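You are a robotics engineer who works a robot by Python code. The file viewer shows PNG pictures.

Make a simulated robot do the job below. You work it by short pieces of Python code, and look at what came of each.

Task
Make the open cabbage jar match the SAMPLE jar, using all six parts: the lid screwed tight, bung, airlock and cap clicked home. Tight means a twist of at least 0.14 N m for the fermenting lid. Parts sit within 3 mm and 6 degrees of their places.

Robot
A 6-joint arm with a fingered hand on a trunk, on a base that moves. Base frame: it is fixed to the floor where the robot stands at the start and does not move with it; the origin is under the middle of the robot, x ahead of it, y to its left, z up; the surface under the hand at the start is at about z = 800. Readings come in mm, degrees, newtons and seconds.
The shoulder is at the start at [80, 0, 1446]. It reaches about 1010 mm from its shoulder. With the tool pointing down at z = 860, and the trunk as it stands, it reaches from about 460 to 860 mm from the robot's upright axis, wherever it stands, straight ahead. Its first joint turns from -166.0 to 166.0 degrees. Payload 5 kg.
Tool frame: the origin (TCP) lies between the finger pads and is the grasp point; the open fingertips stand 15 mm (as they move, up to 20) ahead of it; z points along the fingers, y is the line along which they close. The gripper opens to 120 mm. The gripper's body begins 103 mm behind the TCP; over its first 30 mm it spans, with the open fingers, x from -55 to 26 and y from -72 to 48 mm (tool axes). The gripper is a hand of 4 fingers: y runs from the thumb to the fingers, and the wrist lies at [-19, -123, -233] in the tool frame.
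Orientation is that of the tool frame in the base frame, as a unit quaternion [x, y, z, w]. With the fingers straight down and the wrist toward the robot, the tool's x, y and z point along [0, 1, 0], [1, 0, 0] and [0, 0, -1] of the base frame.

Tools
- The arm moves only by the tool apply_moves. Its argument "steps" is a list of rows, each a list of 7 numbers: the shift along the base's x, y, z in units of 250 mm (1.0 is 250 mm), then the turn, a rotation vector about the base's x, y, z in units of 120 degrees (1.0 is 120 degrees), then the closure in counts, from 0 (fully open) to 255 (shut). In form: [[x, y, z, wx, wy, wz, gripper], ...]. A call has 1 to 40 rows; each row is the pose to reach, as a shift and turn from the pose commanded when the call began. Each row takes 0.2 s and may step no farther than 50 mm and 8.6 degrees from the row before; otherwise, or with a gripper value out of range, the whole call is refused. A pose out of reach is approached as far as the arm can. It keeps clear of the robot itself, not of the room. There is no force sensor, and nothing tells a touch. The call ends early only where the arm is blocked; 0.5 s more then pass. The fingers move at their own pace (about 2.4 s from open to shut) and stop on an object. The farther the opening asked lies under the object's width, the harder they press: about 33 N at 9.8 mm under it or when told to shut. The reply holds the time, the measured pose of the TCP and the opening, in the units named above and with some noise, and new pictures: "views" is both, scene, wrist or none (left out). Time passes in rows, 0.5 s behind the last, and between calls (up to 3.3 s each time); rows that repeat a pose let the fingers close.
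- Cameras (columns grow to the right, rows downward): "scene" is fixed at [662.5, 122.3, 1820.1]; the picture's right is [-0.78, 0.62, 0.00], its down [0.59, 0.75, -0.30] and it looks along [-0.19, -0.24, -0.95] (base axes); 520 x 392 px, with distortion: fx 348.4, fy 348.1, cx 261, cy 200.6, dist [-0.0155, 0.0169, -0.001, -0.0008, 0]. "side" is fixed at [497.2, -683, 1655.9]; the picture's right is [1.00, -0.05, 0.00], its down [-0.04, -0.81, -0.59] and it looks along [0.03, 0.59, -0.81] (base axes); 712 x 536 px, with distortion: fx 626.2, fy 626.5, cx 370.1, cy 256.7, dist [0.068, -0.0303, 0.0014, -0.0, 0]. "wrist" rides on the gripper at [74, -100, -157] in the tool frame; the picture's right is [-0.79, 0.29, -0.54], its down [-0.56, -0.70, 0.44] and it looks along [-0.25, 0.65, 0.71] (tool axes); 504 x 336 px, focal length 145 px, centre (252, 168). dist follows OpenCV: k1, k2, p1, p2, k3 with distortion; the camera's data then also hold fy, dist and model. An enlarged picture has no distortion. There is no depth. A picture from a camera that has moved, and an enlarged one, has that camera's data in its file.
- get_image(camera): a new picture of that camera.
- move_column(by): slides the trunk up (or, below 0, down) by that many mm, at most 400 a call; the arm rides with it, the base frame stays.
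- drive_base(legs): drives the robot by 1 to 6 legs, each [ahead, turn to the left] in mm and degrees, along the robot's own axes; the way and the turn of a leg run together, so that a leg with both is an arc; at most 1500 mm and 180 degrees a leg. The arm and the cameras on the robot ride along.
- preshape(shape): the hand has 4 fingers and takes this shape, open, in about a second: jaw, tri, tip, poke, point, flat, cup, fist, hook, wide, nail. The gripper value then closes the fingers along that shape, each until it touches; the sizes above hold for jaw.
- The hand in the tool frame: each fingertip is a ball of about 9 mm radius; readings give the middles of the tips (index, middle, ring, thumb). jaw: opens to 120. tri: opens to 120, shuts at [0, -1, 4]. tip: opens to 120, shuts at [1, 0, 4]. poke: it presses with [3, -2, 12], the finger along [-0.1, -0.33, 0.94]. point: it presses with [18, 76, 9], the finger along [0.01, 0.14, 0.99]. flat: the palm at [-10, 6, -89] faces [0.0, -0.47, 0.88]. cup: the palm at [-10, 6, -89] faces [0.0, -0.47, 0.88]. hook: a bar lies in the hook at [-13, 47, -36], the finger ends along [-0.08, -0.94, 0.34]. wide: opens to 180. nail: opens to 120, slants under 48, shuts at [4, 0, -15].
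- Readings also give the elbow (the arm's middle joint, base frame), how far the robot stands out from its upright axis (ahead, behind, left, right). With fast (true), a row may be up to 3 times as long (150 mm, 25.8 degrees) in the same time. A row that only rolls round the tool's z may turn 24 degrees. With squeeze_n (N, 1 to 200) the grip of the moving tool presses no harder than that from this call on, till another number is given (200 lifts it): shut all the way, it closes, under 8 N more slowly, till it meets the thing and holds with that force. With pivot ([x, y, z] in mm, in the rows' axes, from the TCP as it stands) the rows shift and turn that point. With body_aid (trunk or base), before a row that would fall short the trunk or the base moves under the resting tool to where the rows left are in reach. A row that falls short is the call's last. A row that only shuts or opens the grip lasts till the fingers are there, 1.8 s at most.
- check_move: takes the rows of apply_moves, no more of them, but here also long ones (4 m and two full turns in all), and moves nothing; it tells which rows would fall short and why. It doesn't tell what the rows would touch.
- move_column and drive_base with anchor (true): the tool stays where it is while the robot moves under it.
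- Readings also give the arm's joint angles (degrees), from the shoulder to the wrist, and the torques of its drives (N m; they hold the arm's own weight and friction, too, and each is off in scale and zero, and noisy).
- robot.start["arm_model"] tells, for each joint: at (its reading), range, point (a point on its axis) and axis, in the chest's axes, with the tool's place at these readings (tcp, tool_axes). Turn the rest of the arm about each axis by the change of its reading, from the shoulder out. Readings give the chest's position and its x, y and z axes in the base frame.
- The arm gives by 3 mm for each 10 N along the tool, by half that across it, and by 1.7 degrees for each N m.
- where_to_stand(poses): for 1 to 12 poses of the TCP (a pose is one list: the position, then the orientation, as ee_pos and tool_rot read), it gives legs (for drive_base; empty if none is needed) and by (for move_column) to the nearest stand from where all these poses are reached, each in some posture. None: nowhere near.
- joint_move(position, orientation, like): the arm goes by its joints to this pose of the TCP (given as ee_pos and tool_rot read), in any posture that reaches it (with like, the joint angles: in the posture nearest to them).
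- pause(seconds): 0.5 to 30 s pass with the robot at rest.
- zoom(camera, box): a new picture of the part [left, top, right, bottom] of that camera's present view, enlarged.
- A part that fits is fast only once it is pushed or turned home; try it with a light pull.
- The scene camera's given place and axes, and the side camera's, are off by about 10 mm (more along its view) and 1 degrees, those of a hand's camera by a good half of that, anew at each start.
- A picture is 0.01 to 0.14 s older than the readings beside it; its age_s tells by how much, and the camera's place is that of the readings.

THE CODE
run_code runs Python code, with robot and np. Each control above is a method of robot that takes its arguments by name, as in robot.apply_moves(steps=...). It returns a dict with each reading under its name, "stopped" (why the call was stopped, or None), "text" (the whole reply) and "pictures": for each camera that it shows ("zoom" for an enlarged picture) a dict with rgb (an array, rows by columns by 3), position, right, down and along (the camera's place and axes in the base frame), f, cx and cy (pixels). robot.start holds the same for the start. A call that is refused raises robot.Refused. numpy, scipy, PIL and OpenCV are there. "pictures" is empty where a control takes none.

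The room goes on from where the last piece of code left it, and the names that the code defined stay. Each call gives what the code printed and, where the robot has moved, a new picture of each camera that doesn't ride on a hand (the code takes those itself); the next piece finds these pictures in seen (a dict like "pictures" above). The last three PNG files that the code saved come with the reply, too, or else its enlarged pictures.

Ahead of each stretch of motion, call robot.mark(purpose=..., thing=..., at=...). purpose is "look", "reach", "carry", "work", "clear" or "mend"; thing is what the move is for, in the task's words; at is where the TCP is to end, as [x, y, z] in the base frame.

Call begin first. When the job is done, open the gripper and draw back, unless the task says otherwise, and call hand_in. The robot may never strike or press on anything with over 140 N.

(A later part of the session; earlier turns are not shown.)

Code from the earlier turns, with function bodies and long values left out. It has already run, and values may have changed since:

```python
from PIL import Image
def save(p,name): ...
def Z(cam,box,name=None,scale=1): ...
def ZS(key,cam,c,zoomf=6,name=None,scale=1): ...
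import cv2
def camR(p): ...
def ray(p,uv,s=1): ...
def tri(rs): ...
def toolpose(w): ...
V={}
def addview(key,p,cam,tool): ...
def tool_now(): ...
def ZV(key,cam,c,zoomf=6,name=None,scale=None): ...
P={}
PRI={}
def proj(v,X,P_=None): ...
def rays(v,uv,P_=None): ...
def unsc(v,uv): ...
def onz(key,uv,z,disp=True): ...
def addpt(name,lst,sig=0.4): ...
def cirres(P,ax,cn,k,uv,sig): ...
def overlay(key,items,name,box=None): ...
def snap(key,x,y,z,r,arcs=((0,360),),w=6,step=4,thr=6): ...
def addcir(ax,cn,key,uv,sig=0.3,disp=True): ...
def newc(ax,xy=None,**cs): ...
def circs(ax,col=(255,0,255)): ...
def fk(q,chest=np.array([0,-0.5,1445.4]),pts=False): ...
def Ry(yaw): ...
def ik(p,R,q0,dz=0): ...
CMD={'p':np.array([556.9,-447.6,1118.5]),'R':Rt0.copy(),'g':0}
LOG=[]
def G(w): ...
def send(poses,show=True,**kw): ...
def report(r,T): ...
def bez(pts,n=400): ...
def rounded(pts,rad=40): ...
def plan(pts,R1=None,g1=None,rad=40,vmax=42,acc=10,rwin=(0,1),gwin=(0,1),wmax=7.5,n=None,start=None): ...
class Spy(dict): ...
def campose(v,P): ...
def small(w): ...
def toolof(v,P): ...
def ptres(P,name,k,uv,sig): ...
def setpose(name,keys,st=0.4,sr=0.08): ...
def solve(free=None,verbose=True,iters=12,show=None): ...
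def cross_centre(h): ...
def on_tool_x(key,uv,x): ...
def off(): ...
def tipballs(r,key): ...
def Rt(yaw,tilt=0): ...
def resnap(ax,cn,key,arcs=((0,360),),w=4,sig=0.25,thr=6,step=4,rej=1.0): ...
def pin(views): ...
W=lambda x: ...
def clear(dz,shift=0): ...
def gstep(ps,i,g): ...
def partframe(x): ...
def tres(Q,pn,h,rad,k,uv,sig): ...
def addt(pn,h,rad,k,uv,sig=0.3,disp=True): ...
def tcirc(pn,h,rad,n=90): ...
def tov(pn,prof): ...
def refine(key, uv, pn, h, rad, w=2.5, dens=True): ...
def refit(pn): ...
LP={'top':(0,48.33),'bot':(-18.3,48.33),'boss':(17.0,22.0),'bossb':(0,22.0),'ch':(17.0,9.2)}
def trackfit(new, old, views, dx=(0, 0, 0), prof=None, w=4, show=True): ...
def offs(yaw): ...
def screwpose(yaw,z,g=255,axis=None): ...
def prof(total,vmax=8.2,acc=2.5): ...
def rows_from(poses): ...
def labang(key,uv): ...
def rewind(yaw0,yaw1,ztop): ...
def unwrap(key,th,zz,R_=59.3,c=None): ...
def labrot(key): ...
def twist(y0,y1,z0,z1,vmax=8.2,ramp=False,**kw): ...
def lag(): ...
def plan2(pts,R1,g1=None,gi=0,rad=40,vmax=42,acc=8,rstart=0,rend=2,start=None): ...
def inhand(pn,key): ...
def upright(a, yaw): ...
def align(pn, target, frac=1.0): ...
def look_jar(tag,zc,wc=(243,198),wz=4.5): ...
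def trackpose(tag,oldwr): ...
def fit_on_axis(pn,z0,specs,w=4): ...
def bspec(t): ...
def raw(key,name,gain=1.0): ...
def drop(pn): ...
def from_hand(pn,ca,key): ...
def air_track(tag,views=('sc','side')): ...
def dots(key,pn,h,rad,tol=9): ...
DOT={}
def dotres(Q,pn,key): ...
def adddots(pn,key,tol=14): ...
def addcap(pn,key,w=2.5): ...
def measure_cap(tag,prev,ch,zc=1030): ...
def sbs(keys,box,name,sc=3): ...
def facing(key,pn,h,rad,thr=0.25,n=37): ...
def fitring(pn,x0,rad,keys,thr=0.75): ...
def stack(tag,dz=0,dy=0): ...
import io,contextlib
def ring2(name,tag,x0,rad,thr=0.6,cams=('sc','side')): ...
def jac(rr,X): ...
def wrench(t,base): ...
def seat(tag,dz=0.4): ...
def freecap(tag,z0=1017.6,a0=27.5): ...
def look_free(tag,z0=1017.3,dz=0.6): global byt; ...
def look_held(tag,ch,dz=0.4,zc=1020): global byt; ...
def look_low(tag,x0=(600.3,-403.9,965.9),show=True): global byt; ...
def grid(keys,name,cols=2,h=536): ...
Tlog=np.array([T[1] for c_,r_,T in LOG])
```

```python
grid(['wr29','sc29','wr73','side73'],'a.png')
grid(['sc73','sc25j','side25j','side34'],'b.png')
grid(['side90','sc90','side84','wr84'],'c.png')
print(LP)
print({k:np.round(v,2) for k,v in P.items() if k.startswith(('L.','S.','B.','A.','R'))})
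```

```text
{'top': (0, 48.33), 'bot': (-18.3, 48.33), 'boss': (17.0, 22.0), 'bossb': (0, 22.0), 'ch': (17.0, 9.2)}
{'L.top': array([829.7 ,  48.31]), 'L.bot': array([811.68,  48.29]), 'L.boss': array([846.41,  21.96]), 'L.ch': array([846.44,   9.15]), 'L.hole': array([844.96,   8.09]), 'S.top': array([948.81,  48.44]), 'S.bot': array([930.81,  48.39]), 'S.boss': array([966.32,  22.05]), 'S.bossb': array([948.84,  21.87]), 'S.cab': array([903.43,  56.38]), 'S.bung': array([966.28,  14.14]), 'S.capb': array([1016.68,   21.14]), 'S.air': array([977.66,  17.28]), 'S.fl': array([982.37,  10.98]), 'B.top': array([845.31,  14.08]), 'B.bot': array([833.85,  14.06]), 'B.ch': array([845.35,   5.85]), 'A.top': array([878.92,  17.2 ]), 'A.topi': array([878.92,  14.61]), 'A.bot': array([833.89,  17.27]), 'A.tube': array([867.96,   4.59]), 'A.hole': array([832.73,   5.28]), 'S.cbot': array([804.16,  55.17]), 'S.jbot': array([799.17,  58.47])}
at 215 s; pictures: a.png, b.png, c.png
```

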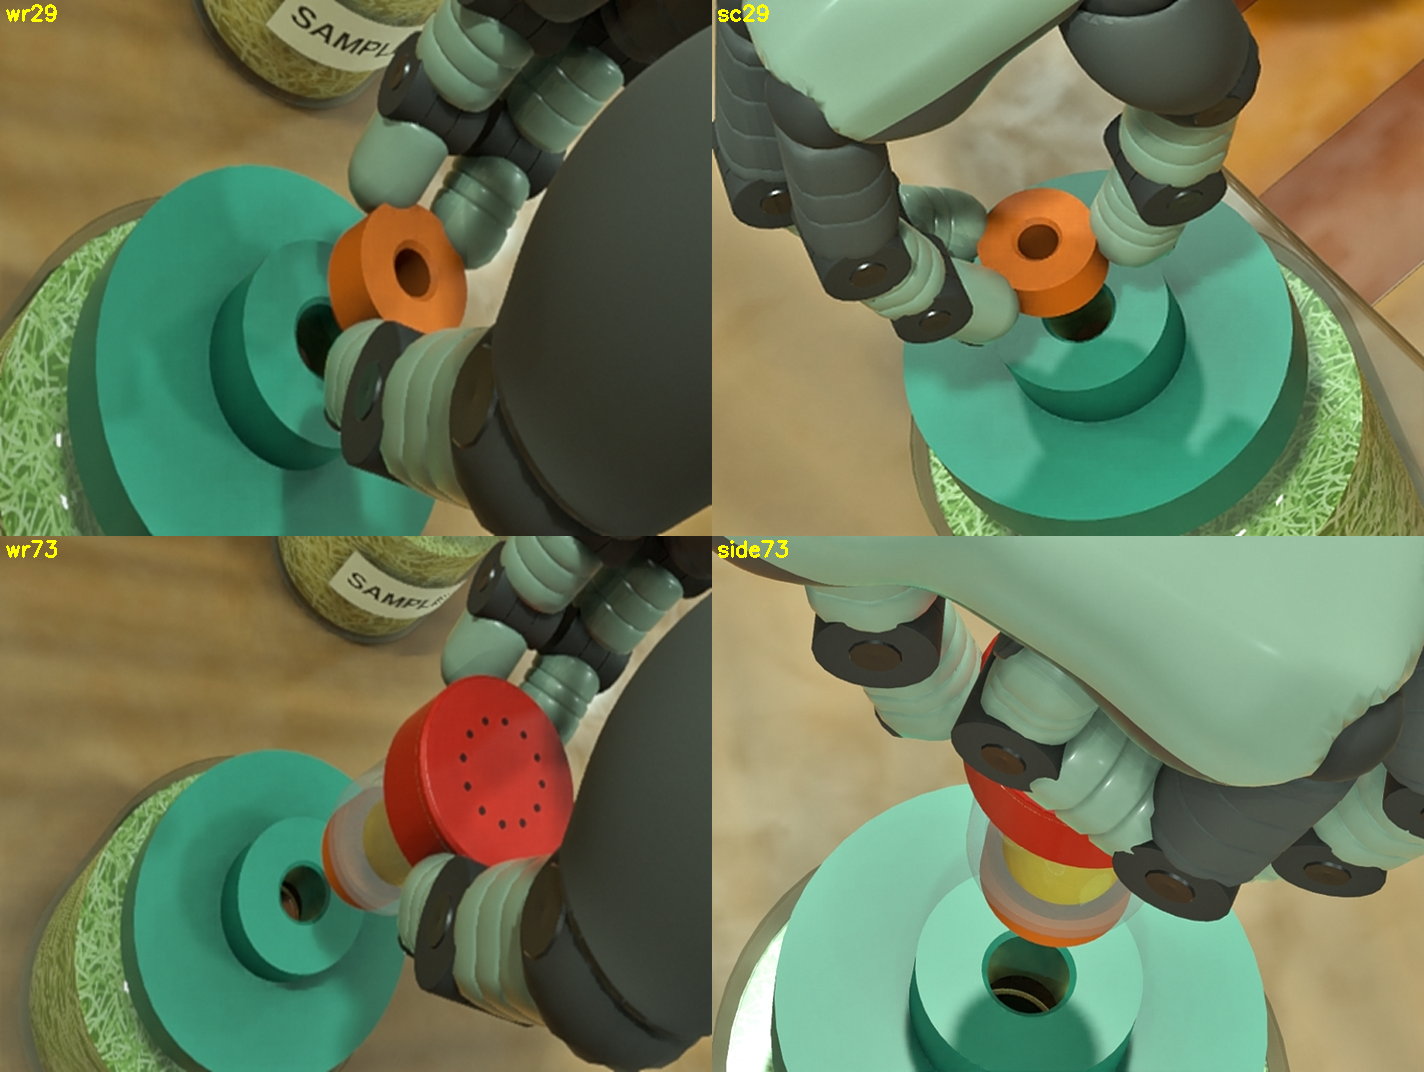

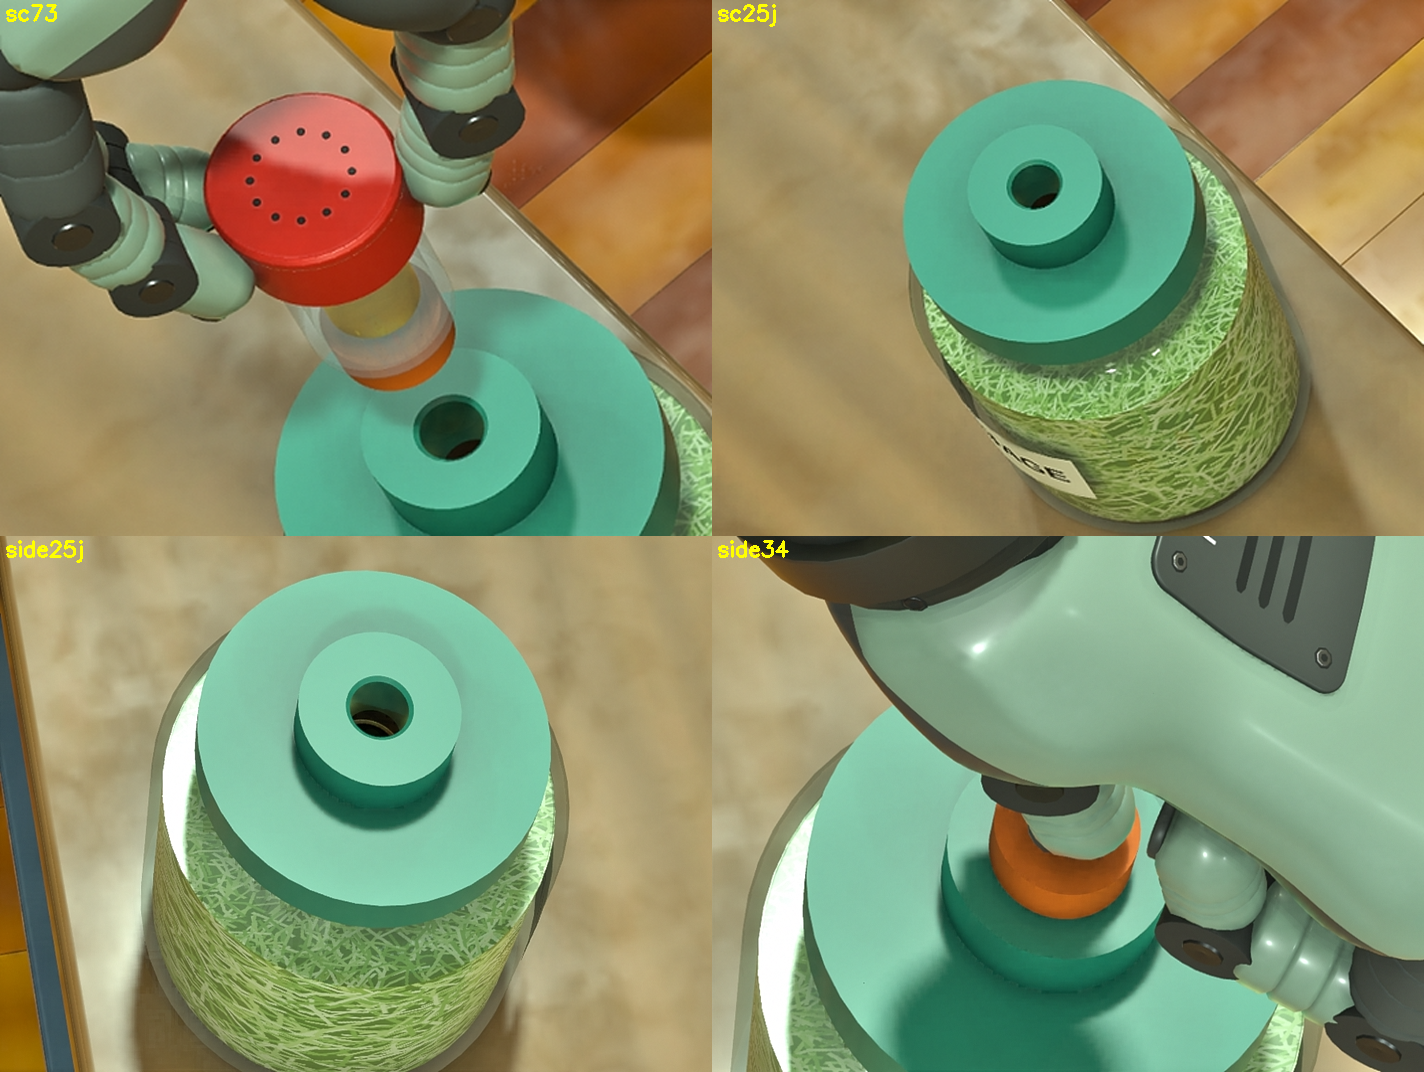

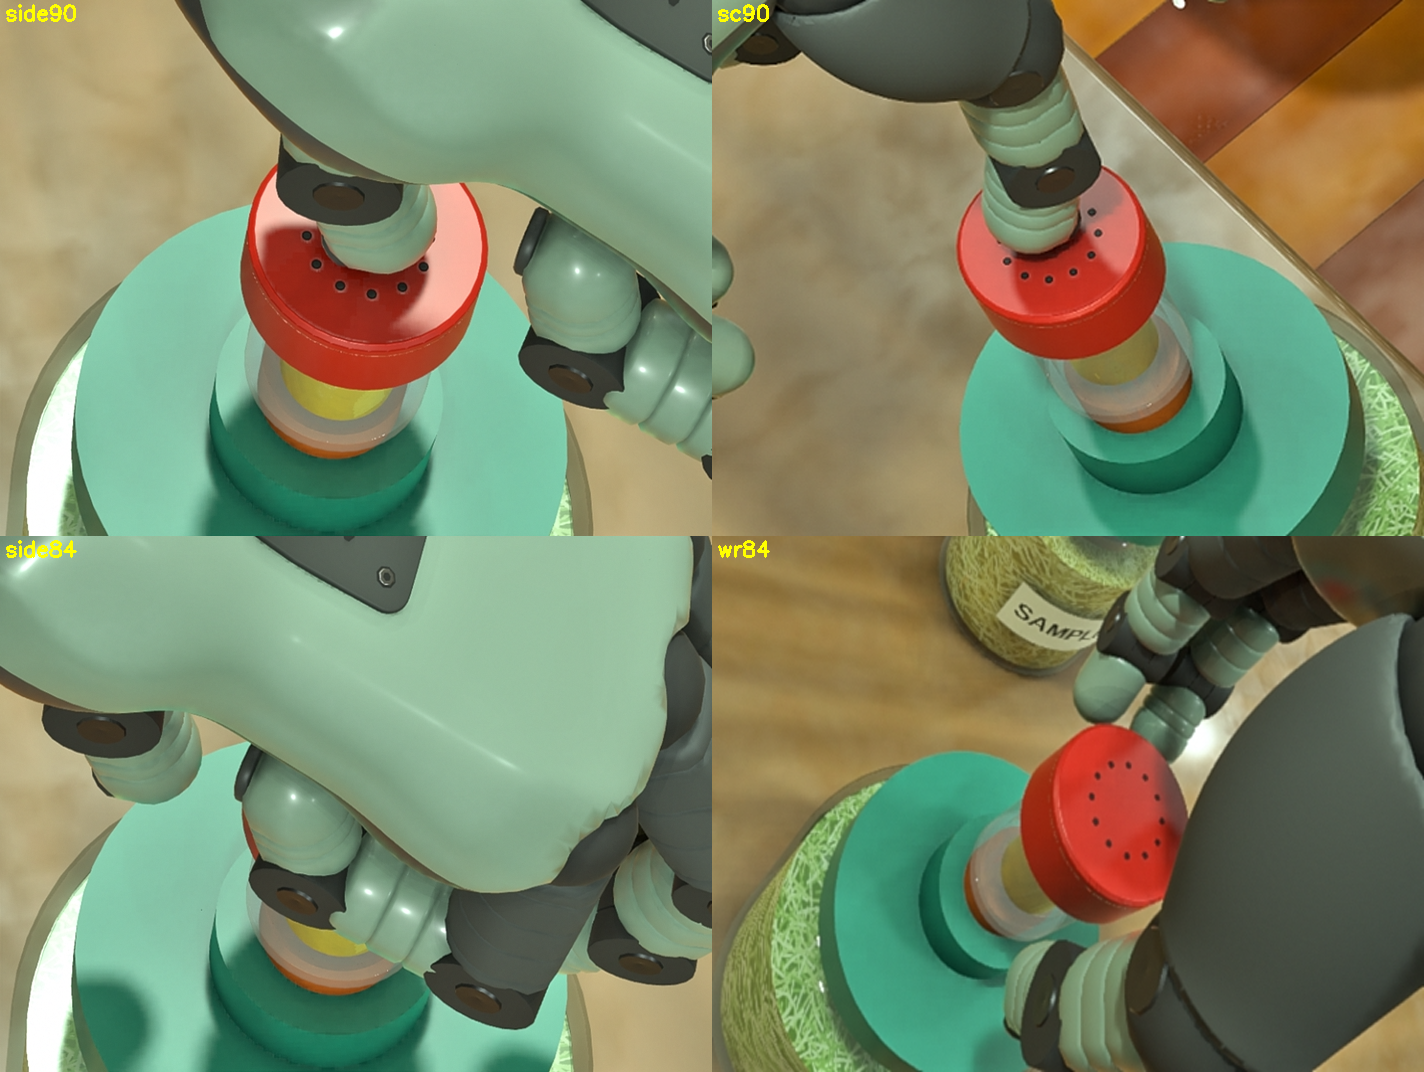

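```python
for t in ('85','86','88'):
    c=inhand('Cap'+t,'wr'+t); print(t,c[0],np.degrees(c[1][:2]),P['Cap'+t])
Rg=Rt(-20,1.3); gO=G(58)
p1=np.array([600.0,-404.45,996.5])
robot.mark(purpose='mend',thing='airlock',at=[float(x) for x in p1])
p,R,g0=CMD['p'].copy(),CMD['R'].copy(),CMD['g']
ps=[(np.r_[p[:2],z],R,g0) for z in (1050,1058)]
ps+=plan([np.r_[p[:2]+0.25*(p1[:2]-p[:2]),1063],np.r_[p1[:2],1063],p1],Rg,g0,rad=8,vmax=14,acc=5,rwin=(0,0.5),start=(ps[-1][0],R,g0))
ps+=[(p1,Rg,G(40)),(p1,Rg,255),(p1,Rg,255)]
for q in ps: print(q[0],q[2])
print(robot.check_move(steps=rows_from(ps))['text'])
```

```text
85 [  0.15  -0.22 -11.26] [0.1  1.15] [ 600.02 -403.89 1016.01   -0.08   -0.22]
86 [  0.17  -0.51 -12.67] [-0.08  1.56] [ 599.86 -403.77 1016.33    0.07    0.01]
88 [ -0.03  -0.15 -11.87] [-0.36  2.05] [ 600.35 -404.34 1017.38    0.39    0.13]
[ 637.63 -417.72 1050.  ] 136.0
[ 637.63 -417.72 1058.  ] 136.0
[ 635.8  -417.08 1058.97] 136.0
[ 630.14 -415.08 1061.49] 136.0
[ 620.05 -411.52 1063.  ] 136.0
[ 607.75 -407.18 1063.  ] 136.0
[ 600.   -404.45 1055.16] 136.0
[ 600.   -404.45 1042.12] 136.0
[ 600.   -404.45 1029.08] 136.0
[ 600.   -404.45 1016.03] 136.0
[ 600.   -404.45 1005.18] 136.0
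[ 600.   -404.45  998.67] 136.0
[ 600.   -404.45  996.5 ] 136.0
[ 600.   -404.45  996.5 ] 170.00000000000003
[ 600.   -404.45  996.5 ] 255
[ 600.   -404.45  996.5 ] 255
every row is in reach
fingertips at the last pose, as now bent (base frame): [[639.0, -407.0, 993.0], [631.0, -428.0, 993.0], [580.0, -432.0, 1063.0], [564.0, -392.0, 993.0]]
at 215 s; pictures: scene, side
```

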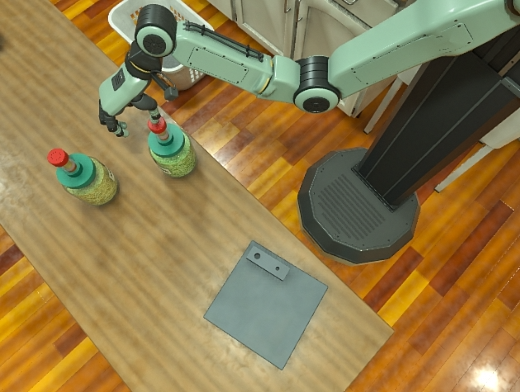

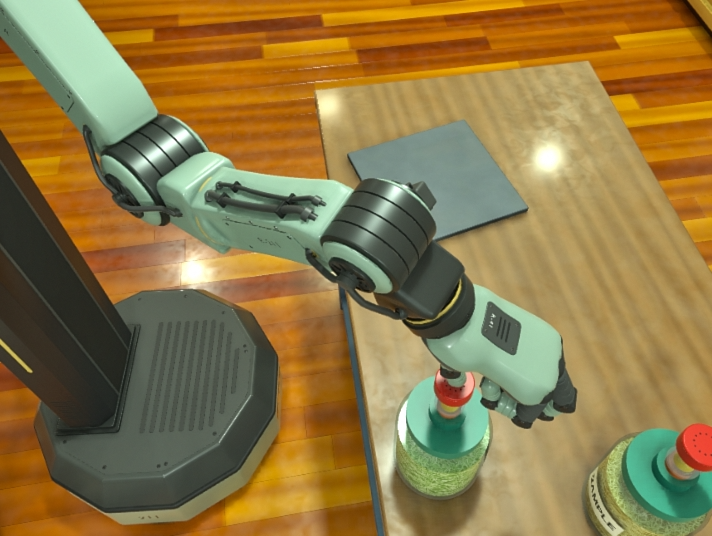

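```python
ps+=[(p1,Rg,255)]+[(p1+[0,0,dz],Rg,255) for dz in (2,7,15,23,28,30)]
r=send(ps,squeeze_n=28)
look_low('91',(600.1,-403.9,996.0))
```

```text
t 220.9 stopped None cmd [ 600.   -404.45 1026.5 ] meas [ 601.36 -403.81 1026.93] d [1.36 0.64 0.43] drot [-0.09  0.27  0.06] ee [602.0, -404.3, 1026.1]
  w 28.0 tips [[11.1, 23.7, 5.1], [-11.2, 22.0, 4.2], [-32.7, -4.8, -78.5], [0.0, -21.7, 3.1]] q [43.7, 30.0, 0.0, 91.4, 14.3, -85.8, -20.3] tq [0.74, 23.91, 1.68, 11.42, 0.56, 1.08, 0.05] chest [-0.4, -0.9, 1446.1]
cap [ 605.28 -402.85 1046.91    0.23   -5.57] [41.8] in hand [  2.23   2.57 -22.5 ] [-2.47 -4.09] tool-cmd [ 2.46  0.11 -2.12]
bung by the cap [10.09  1.28 30.55]
bung seen [ 9.37  1.28 31.06] against boss [ 9.35  1.23 30.99]
load [-0.91  0.42  1.66  0.06  0.02 -0.01]
at 221 s; pictures: scene, side, a.png, b.png, c.png
```

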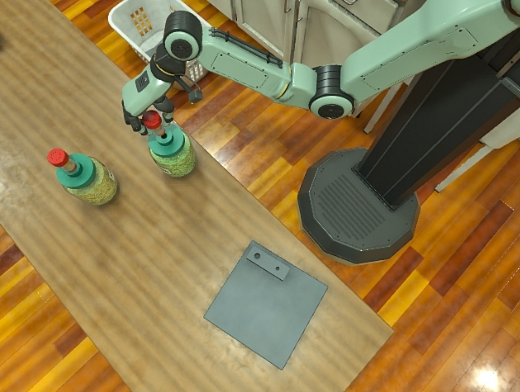

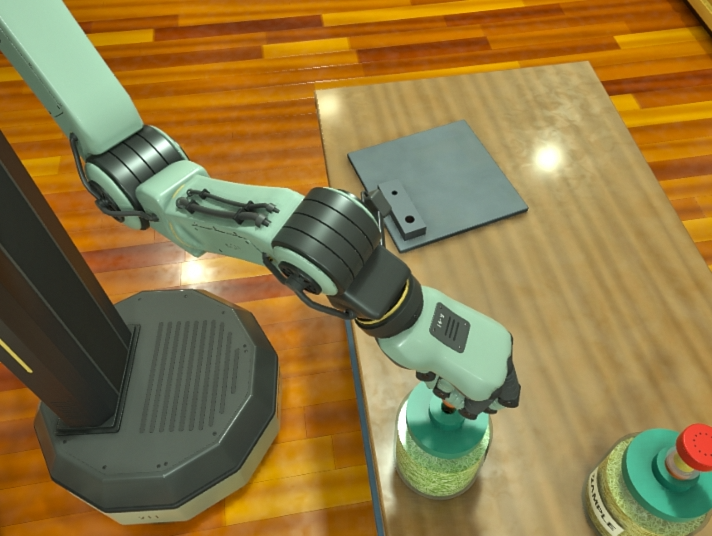

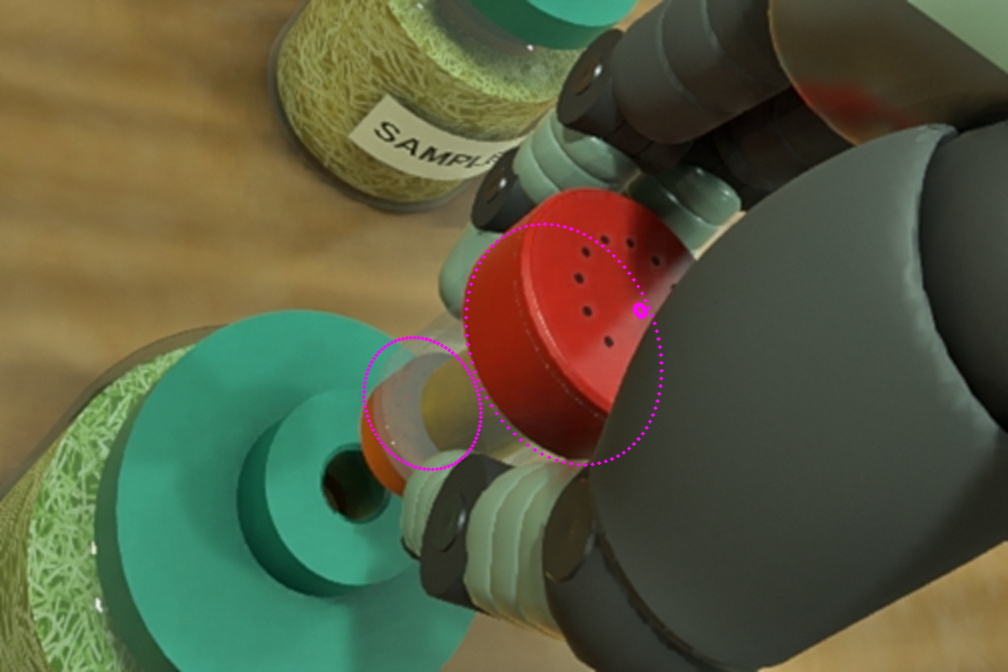

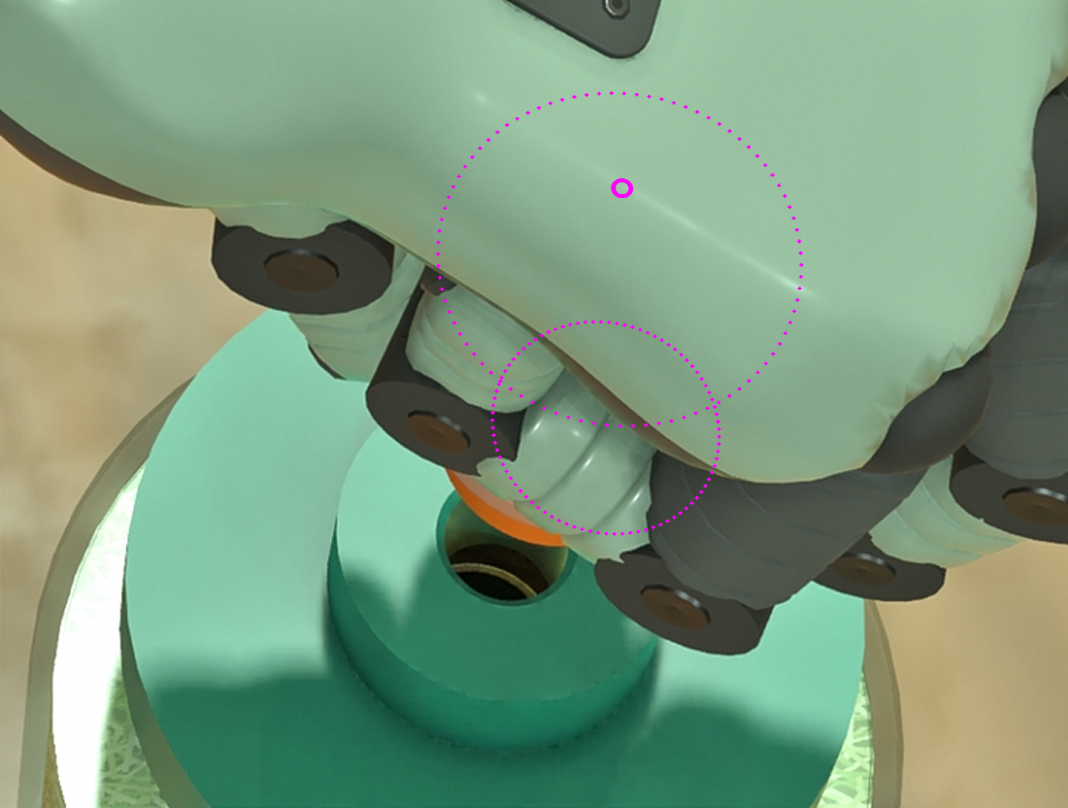

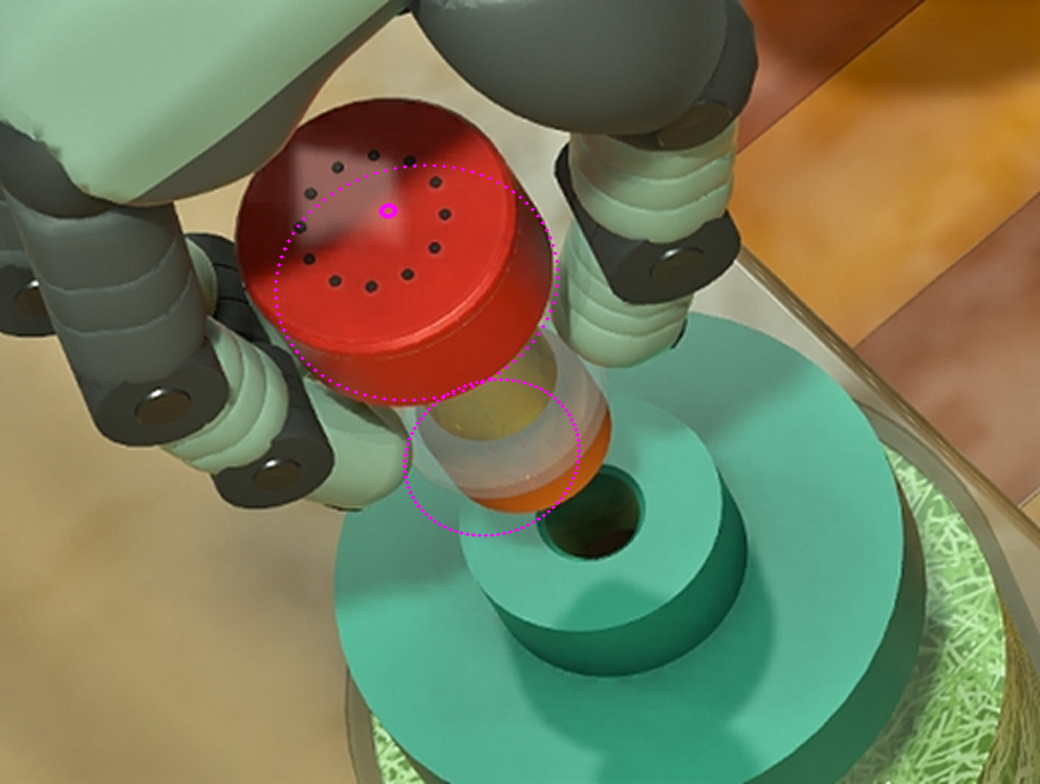

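```python
def isor(c): return c[0]>1.35*c[1]+5 and c[1]>1.6*c[2] and c[0]>70 and c[1]>25
def addbung(pn,key,h=-50.6,w=2.5,rad=14.1):
    v=V[key]; im=np.asarray(v['rgb']).astype(float); Rp,c=partframe(P[pn]); ctr=proj(v,c+Rp[:,2]*(h+8))[0]; keep=[]
    for q in facing(key,pn,h,rad,0.2,49):
        u=(ctr-q)/np.linalg.norm(ctr-q); a=(q+(w+1)*u).round().astype(int); b=(q-(w+2)*u).round().astype(int)
        if min(*a,*b)<0 or max(a[0],b[0])>=im.shape[1] or max(a[1],b[1])>=im.shape[0]: continue
        if isor(im[a[1],a[0]]) and not isor(im[b[1],b[0]]): keep.append(q)
    uv=refine(key,np.array(keep),pn,h,rad,w=w) if keep else []
    if len(uv)>=3: addt(pn,h,rad,key,uv,0.3,disp=False)
    return len(uv)
def fitstack(tag,x0,a0,bung=True,pose=True,cams=('wr','sc','side'),pn=None):
    pn=pn or 'St'+tag; P[pn]=np.array(x0,float); PRI[pn]=(P[pn].copy(),np.array([6,6,6,10,10.])); P[pn+'.a']=np.array([a0],float); PRI[pn+'.a']=(P[pn+'.a'].copy(),np.array([20.])); drop(pn)
    fr={pn,pn+'.a'}; nb={}
    with contextlib.redirect_stdout(io.StringIO()):
        for k in cams: adddots(pn,k+tag,20)
        solve(free=fr,verbose=False)
        for w in (5,3.5,2.5):
            for k in cams:
                addcap(pn,k+tag,w)
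                if bung: nb[k]=addbung(pn,k+tag,w=w)
            solve(free=fr|({'pose'+tag} if pose else set()),verbose=False)
    solve(free=fr|({'pose'+tag} if pose else set()),verbose=True,show=[pn])
    c=inhand(pn,'wr'+tag); Rp,cc=partframe(P[pn]); Rr,tt=toolof(V['wr'+tag],P)
    print('dots',{k:len(DOT.get((pn,k+tag),[])) for k in cams},'bung pts',nb,'in hand',c[0],np.degrees(np.arcsin(c[1][:2])),'shoulder',cc+Rp@np.array([0,0,-50.6]),'tool-cmd',tt-CMD['p'])
    return pn
SPF=[(0,21.15),(18.56,11.0),(-50.6,14.1)]
o,d=rays(V['sc91'],unsc(V['sc91'],[[373,221]])); top=(o+d*((1065.0-o[2])/d[:,2])[:,None])[0]
o,d=rays(V['sc91'],unsc(V['sc91'],[[522,433]])); bot=(o+d*((996.0-o[2])/d[:,2])[:,None])[0]
print(top,bot); ax=(top-bot)/np.linalg.norm(top-bot); c0=top-18.56*ax
fitstack('91',[*c0,np.degrees(-ax[1]),np.degrees(ax[0])],27)
for k,n in (('wr91','a.png'),('side91','b.png'),('sc91','c.png')): overlay(k,tov('St91',SPF),n)
```

```text
[ 606.19 -403.08 1065.  ] [ 603.17 -403.81  996.  ]
cost 1001.2 its 1 worst [(44.2, ('ex', 713)), (4.2, ('ex', 715)), (3.1, ('ex', 721)), (2.8, ('ex', 722)), (2.1, ('pri', 'pose91')), (2.0, ('ex', 724))]
St91 [ 605.26 -403.72 1045.7     0.04    2.85] +- [0.04 0.07 0.1  0.1  0.11]
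St91.a [25.52] +- [0.13]
dots {'wr': 7, 'sc': 12, 'side': 0} bung pts {'wr': 39, 'sc': 54, 'side': 23} in hand [  1.46   3.24 -20.14] [0.67 3.77] shoulder [ 602.75 -403.68  995.16] tool-cmd [ 2.05  0.25 -0.99]
at 221 s; pictures: a.png, b.png, c.png
```

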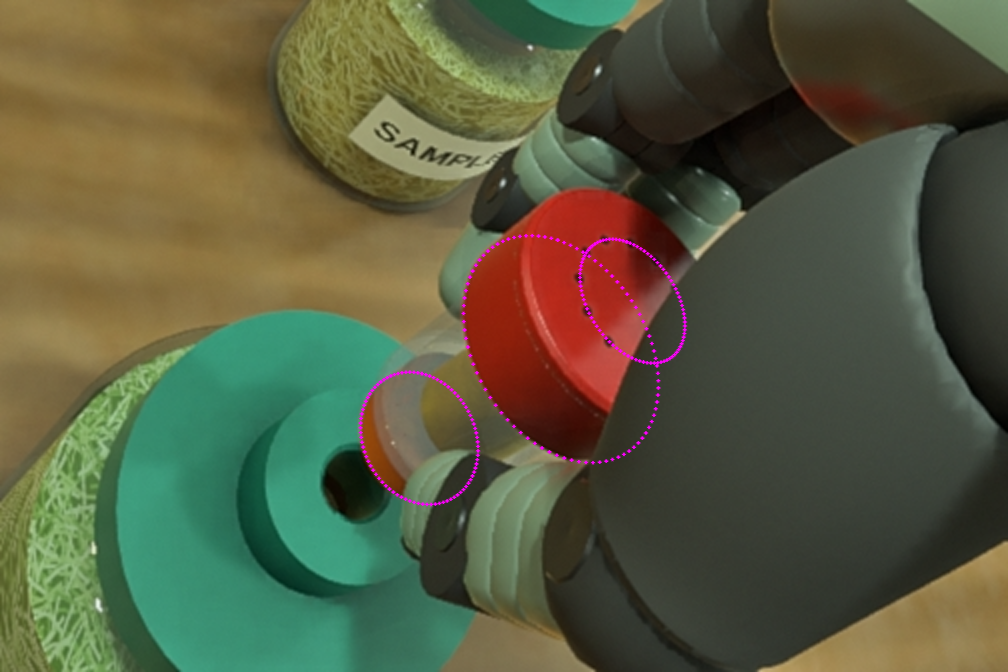

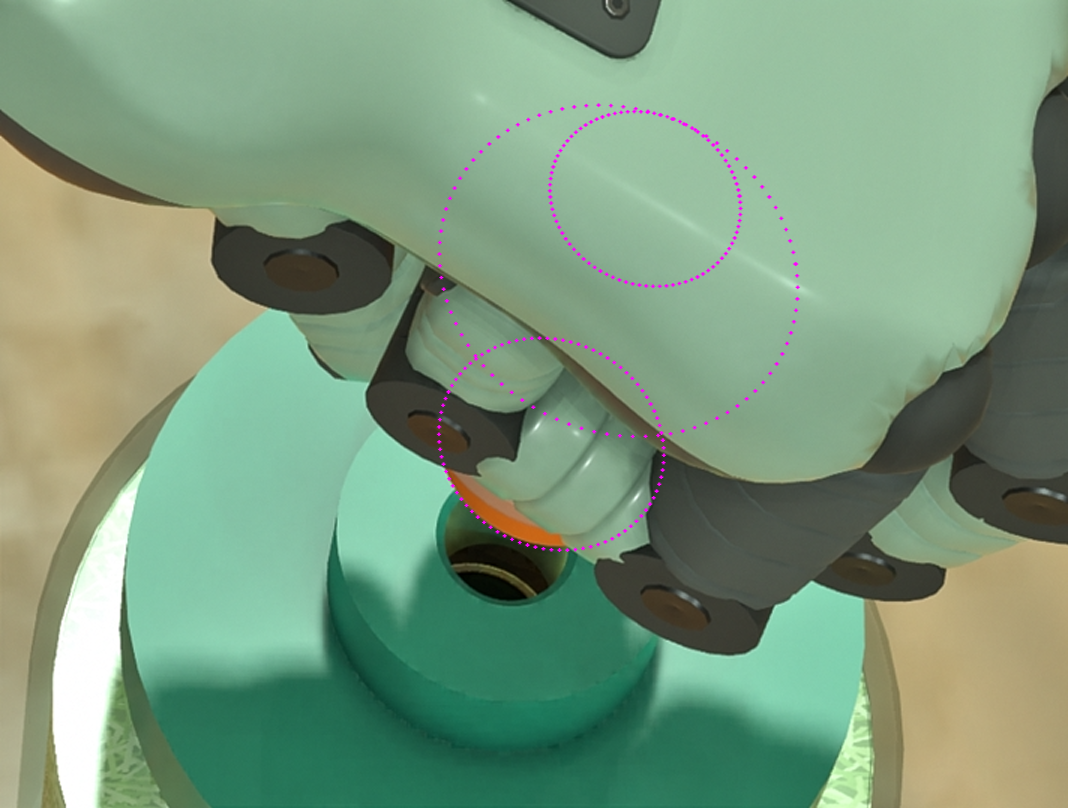

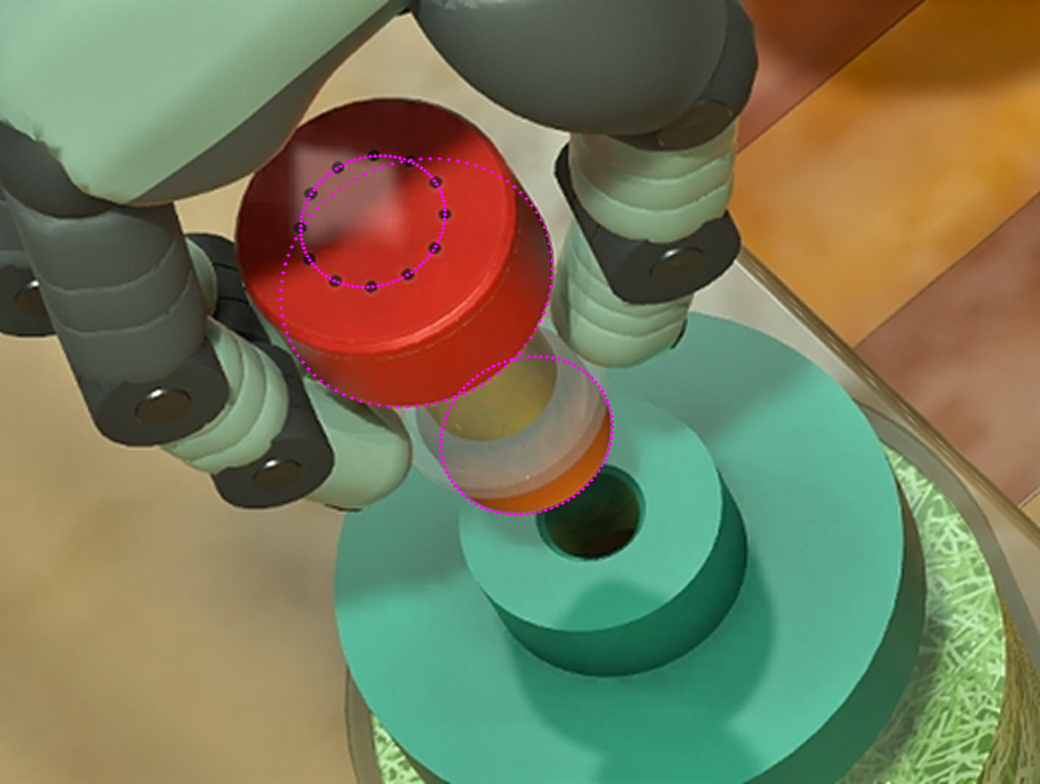

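```python
drop('Cap91'); drop('Bg2_91'); P['Cap91']=P['St91'].copy(); P['Cap91.a']=P['St91.a'].copy()
for k in [k for k in DOT if k[0]=='Cap91']: DOT[k]=DOT[('St91',k[1])]
solve(free={'St91','St91.a','Cap91','Cap91.a','pose91'},show=['St91','pose91'])
ch=inhand('St91','wr91'); print(ch)
HB=np.array([593.95,-14.02,832.7]); HA=np.array([572.3,47.12,832.7])
def hold(ch,yaw,sh,dR=np.eye(3)):
    R=dR@upright(ch[1],yaw); return np.array(sh)-R@(ch[0]-50.6*ch[1]),R
p1,R1=hold(ch,19.6,HB+[0,0,20]); p1=p1-[0.5,0,-0.3]
robot.mark(purpose='mend',thing='bung',at=[float(x) for x in p1])
p=CMD['p']
ps=plan2([[598,-250,1030],[p1[0],p1[1]-15,p1[2]+45],p1],R1,rad=70,vmax=42,acc=7,rstart=1,rend=3)
for q in ps: print(q[0])
print(robot.check_move(steps=rows_from(ps))['text'])
```

```text
cost 11.3 its 3 worst [(2.0, ('ex', 722)), (1.9, ('pri', 'pose91')), (1.9, ('ex', 714)), (1.7, ('ex', 724)), (1.4, ('pri', 'Cap91')), (1.1, ('ex', 725))]
pose91 [ 1.13 -0.58 -0.97 -0.07  0.09 -0.02] +- [0.13 0.17 0.27 0.08 0.07 0.1 ]
St91 [ 605.26 -403.56 1046.03   -0.03    2.93] +- [0.04 0.13 0.2  0.11 0.13]
St91.a [25.46] +- [0.13]
(array([  1.55,   3.14, -20.16]), array([ 0.01,  0.07, -1.  ]))
[ 599.96 -401.21 1026.57]
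[ 599.83 -391.49 1026.79]
[ 599.62 -375.29 1027.16]
[ 599.33 -352.62 1027.67]
[ 598.95 -323.46 1028.34]
[ 598.44 -287.84 1027.48]
[ 597.73 -248.1  1021.47]
[ 596.89 -209.37 1010.06]
[ 595.93 -172.33  993.95]
[ 594.96 -135.69  976.93]
[593.98 -99.2  960.  ]
[593.17 -67.71 943.37]
[592.62 -44.49 925.8 ]
[592.32 -29.31 909.  ]
[592.19 -20.82 895.22]
[592.17 -16.93 886.31]
[592.16 -15.84 883.26]
every row is in reach
fingertips at the last pose, as now bent (base frame): [[611.0, 2.0, 880.0], [618.0, -20.0, 881.0], [595.0, -51.0, 961.0], [572.0, -23.0, 879.0]]
at 221 s; pictures: scene, side
```

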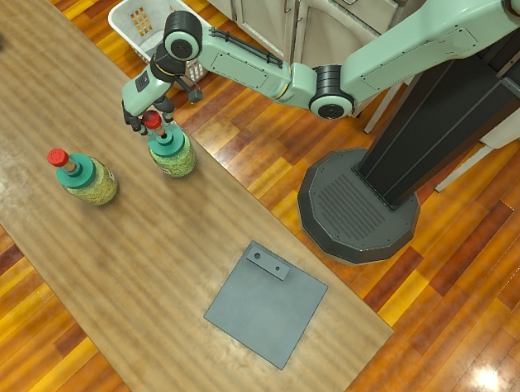

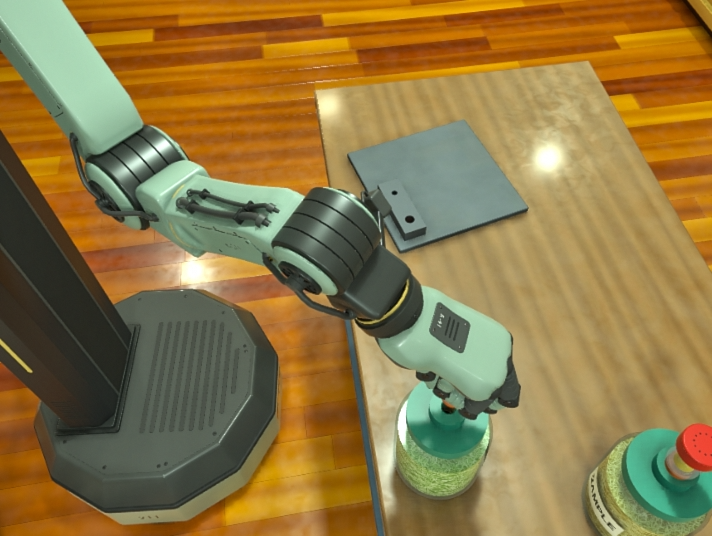

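```python
def fixedv(cam):
    v=dict(robot.start['pictures'][cam]);v['cam']=cam;v['R']=camR(v);v['o']=np.array(v['position'],float); return v
def look_at(tag,X,wc=(252,190),wz=3.5,cams=(('scene','sc',8),('side','side',6))):
    for cam,nm,zf in cams: ZV(nm+tag,cam,proj(fixedv(cam),np.array(X,float))[0],zf)
    ZV('wr'+tag,'wrist',wc,wz); setpose('pose'+tag,['wr'+tag],st=1.0,sr=0.12)
look_at('R1',[590,10,840])
r=send(ps)
look_at('92',[594,-14,860])
grid(['scR1','sideR1'],'c.png'); raw('wr92','a.png'); raw('side92','b.png')
```

```text
t 224.8 stopped None cmd [592.16 -15.84 883.26] meas [594.62 -15.51 883.  ] d [ 2.46  0.33 -0.26] drot [0.13 0.01 0.24] ee [592.6, -16.1, 884.0]
  w 27.7 tips [[10.9, 23.2, 3.3], [-10.3, 21.2, 3.8], [-33.2, -4.1, -79.2], [0.0, -21.7, 3.1]] q [12.1, 3.6, 0.0, 104.0, 21.8, -72.9, -31.5] tq [0.66, 14.15, 1.71, 11.6, 0.89, 1.24, 0.0] chest [-0.5, -0.7, 1446.1]
at 225 s; pictures: scene, side, c.png, a.png, b.png
```

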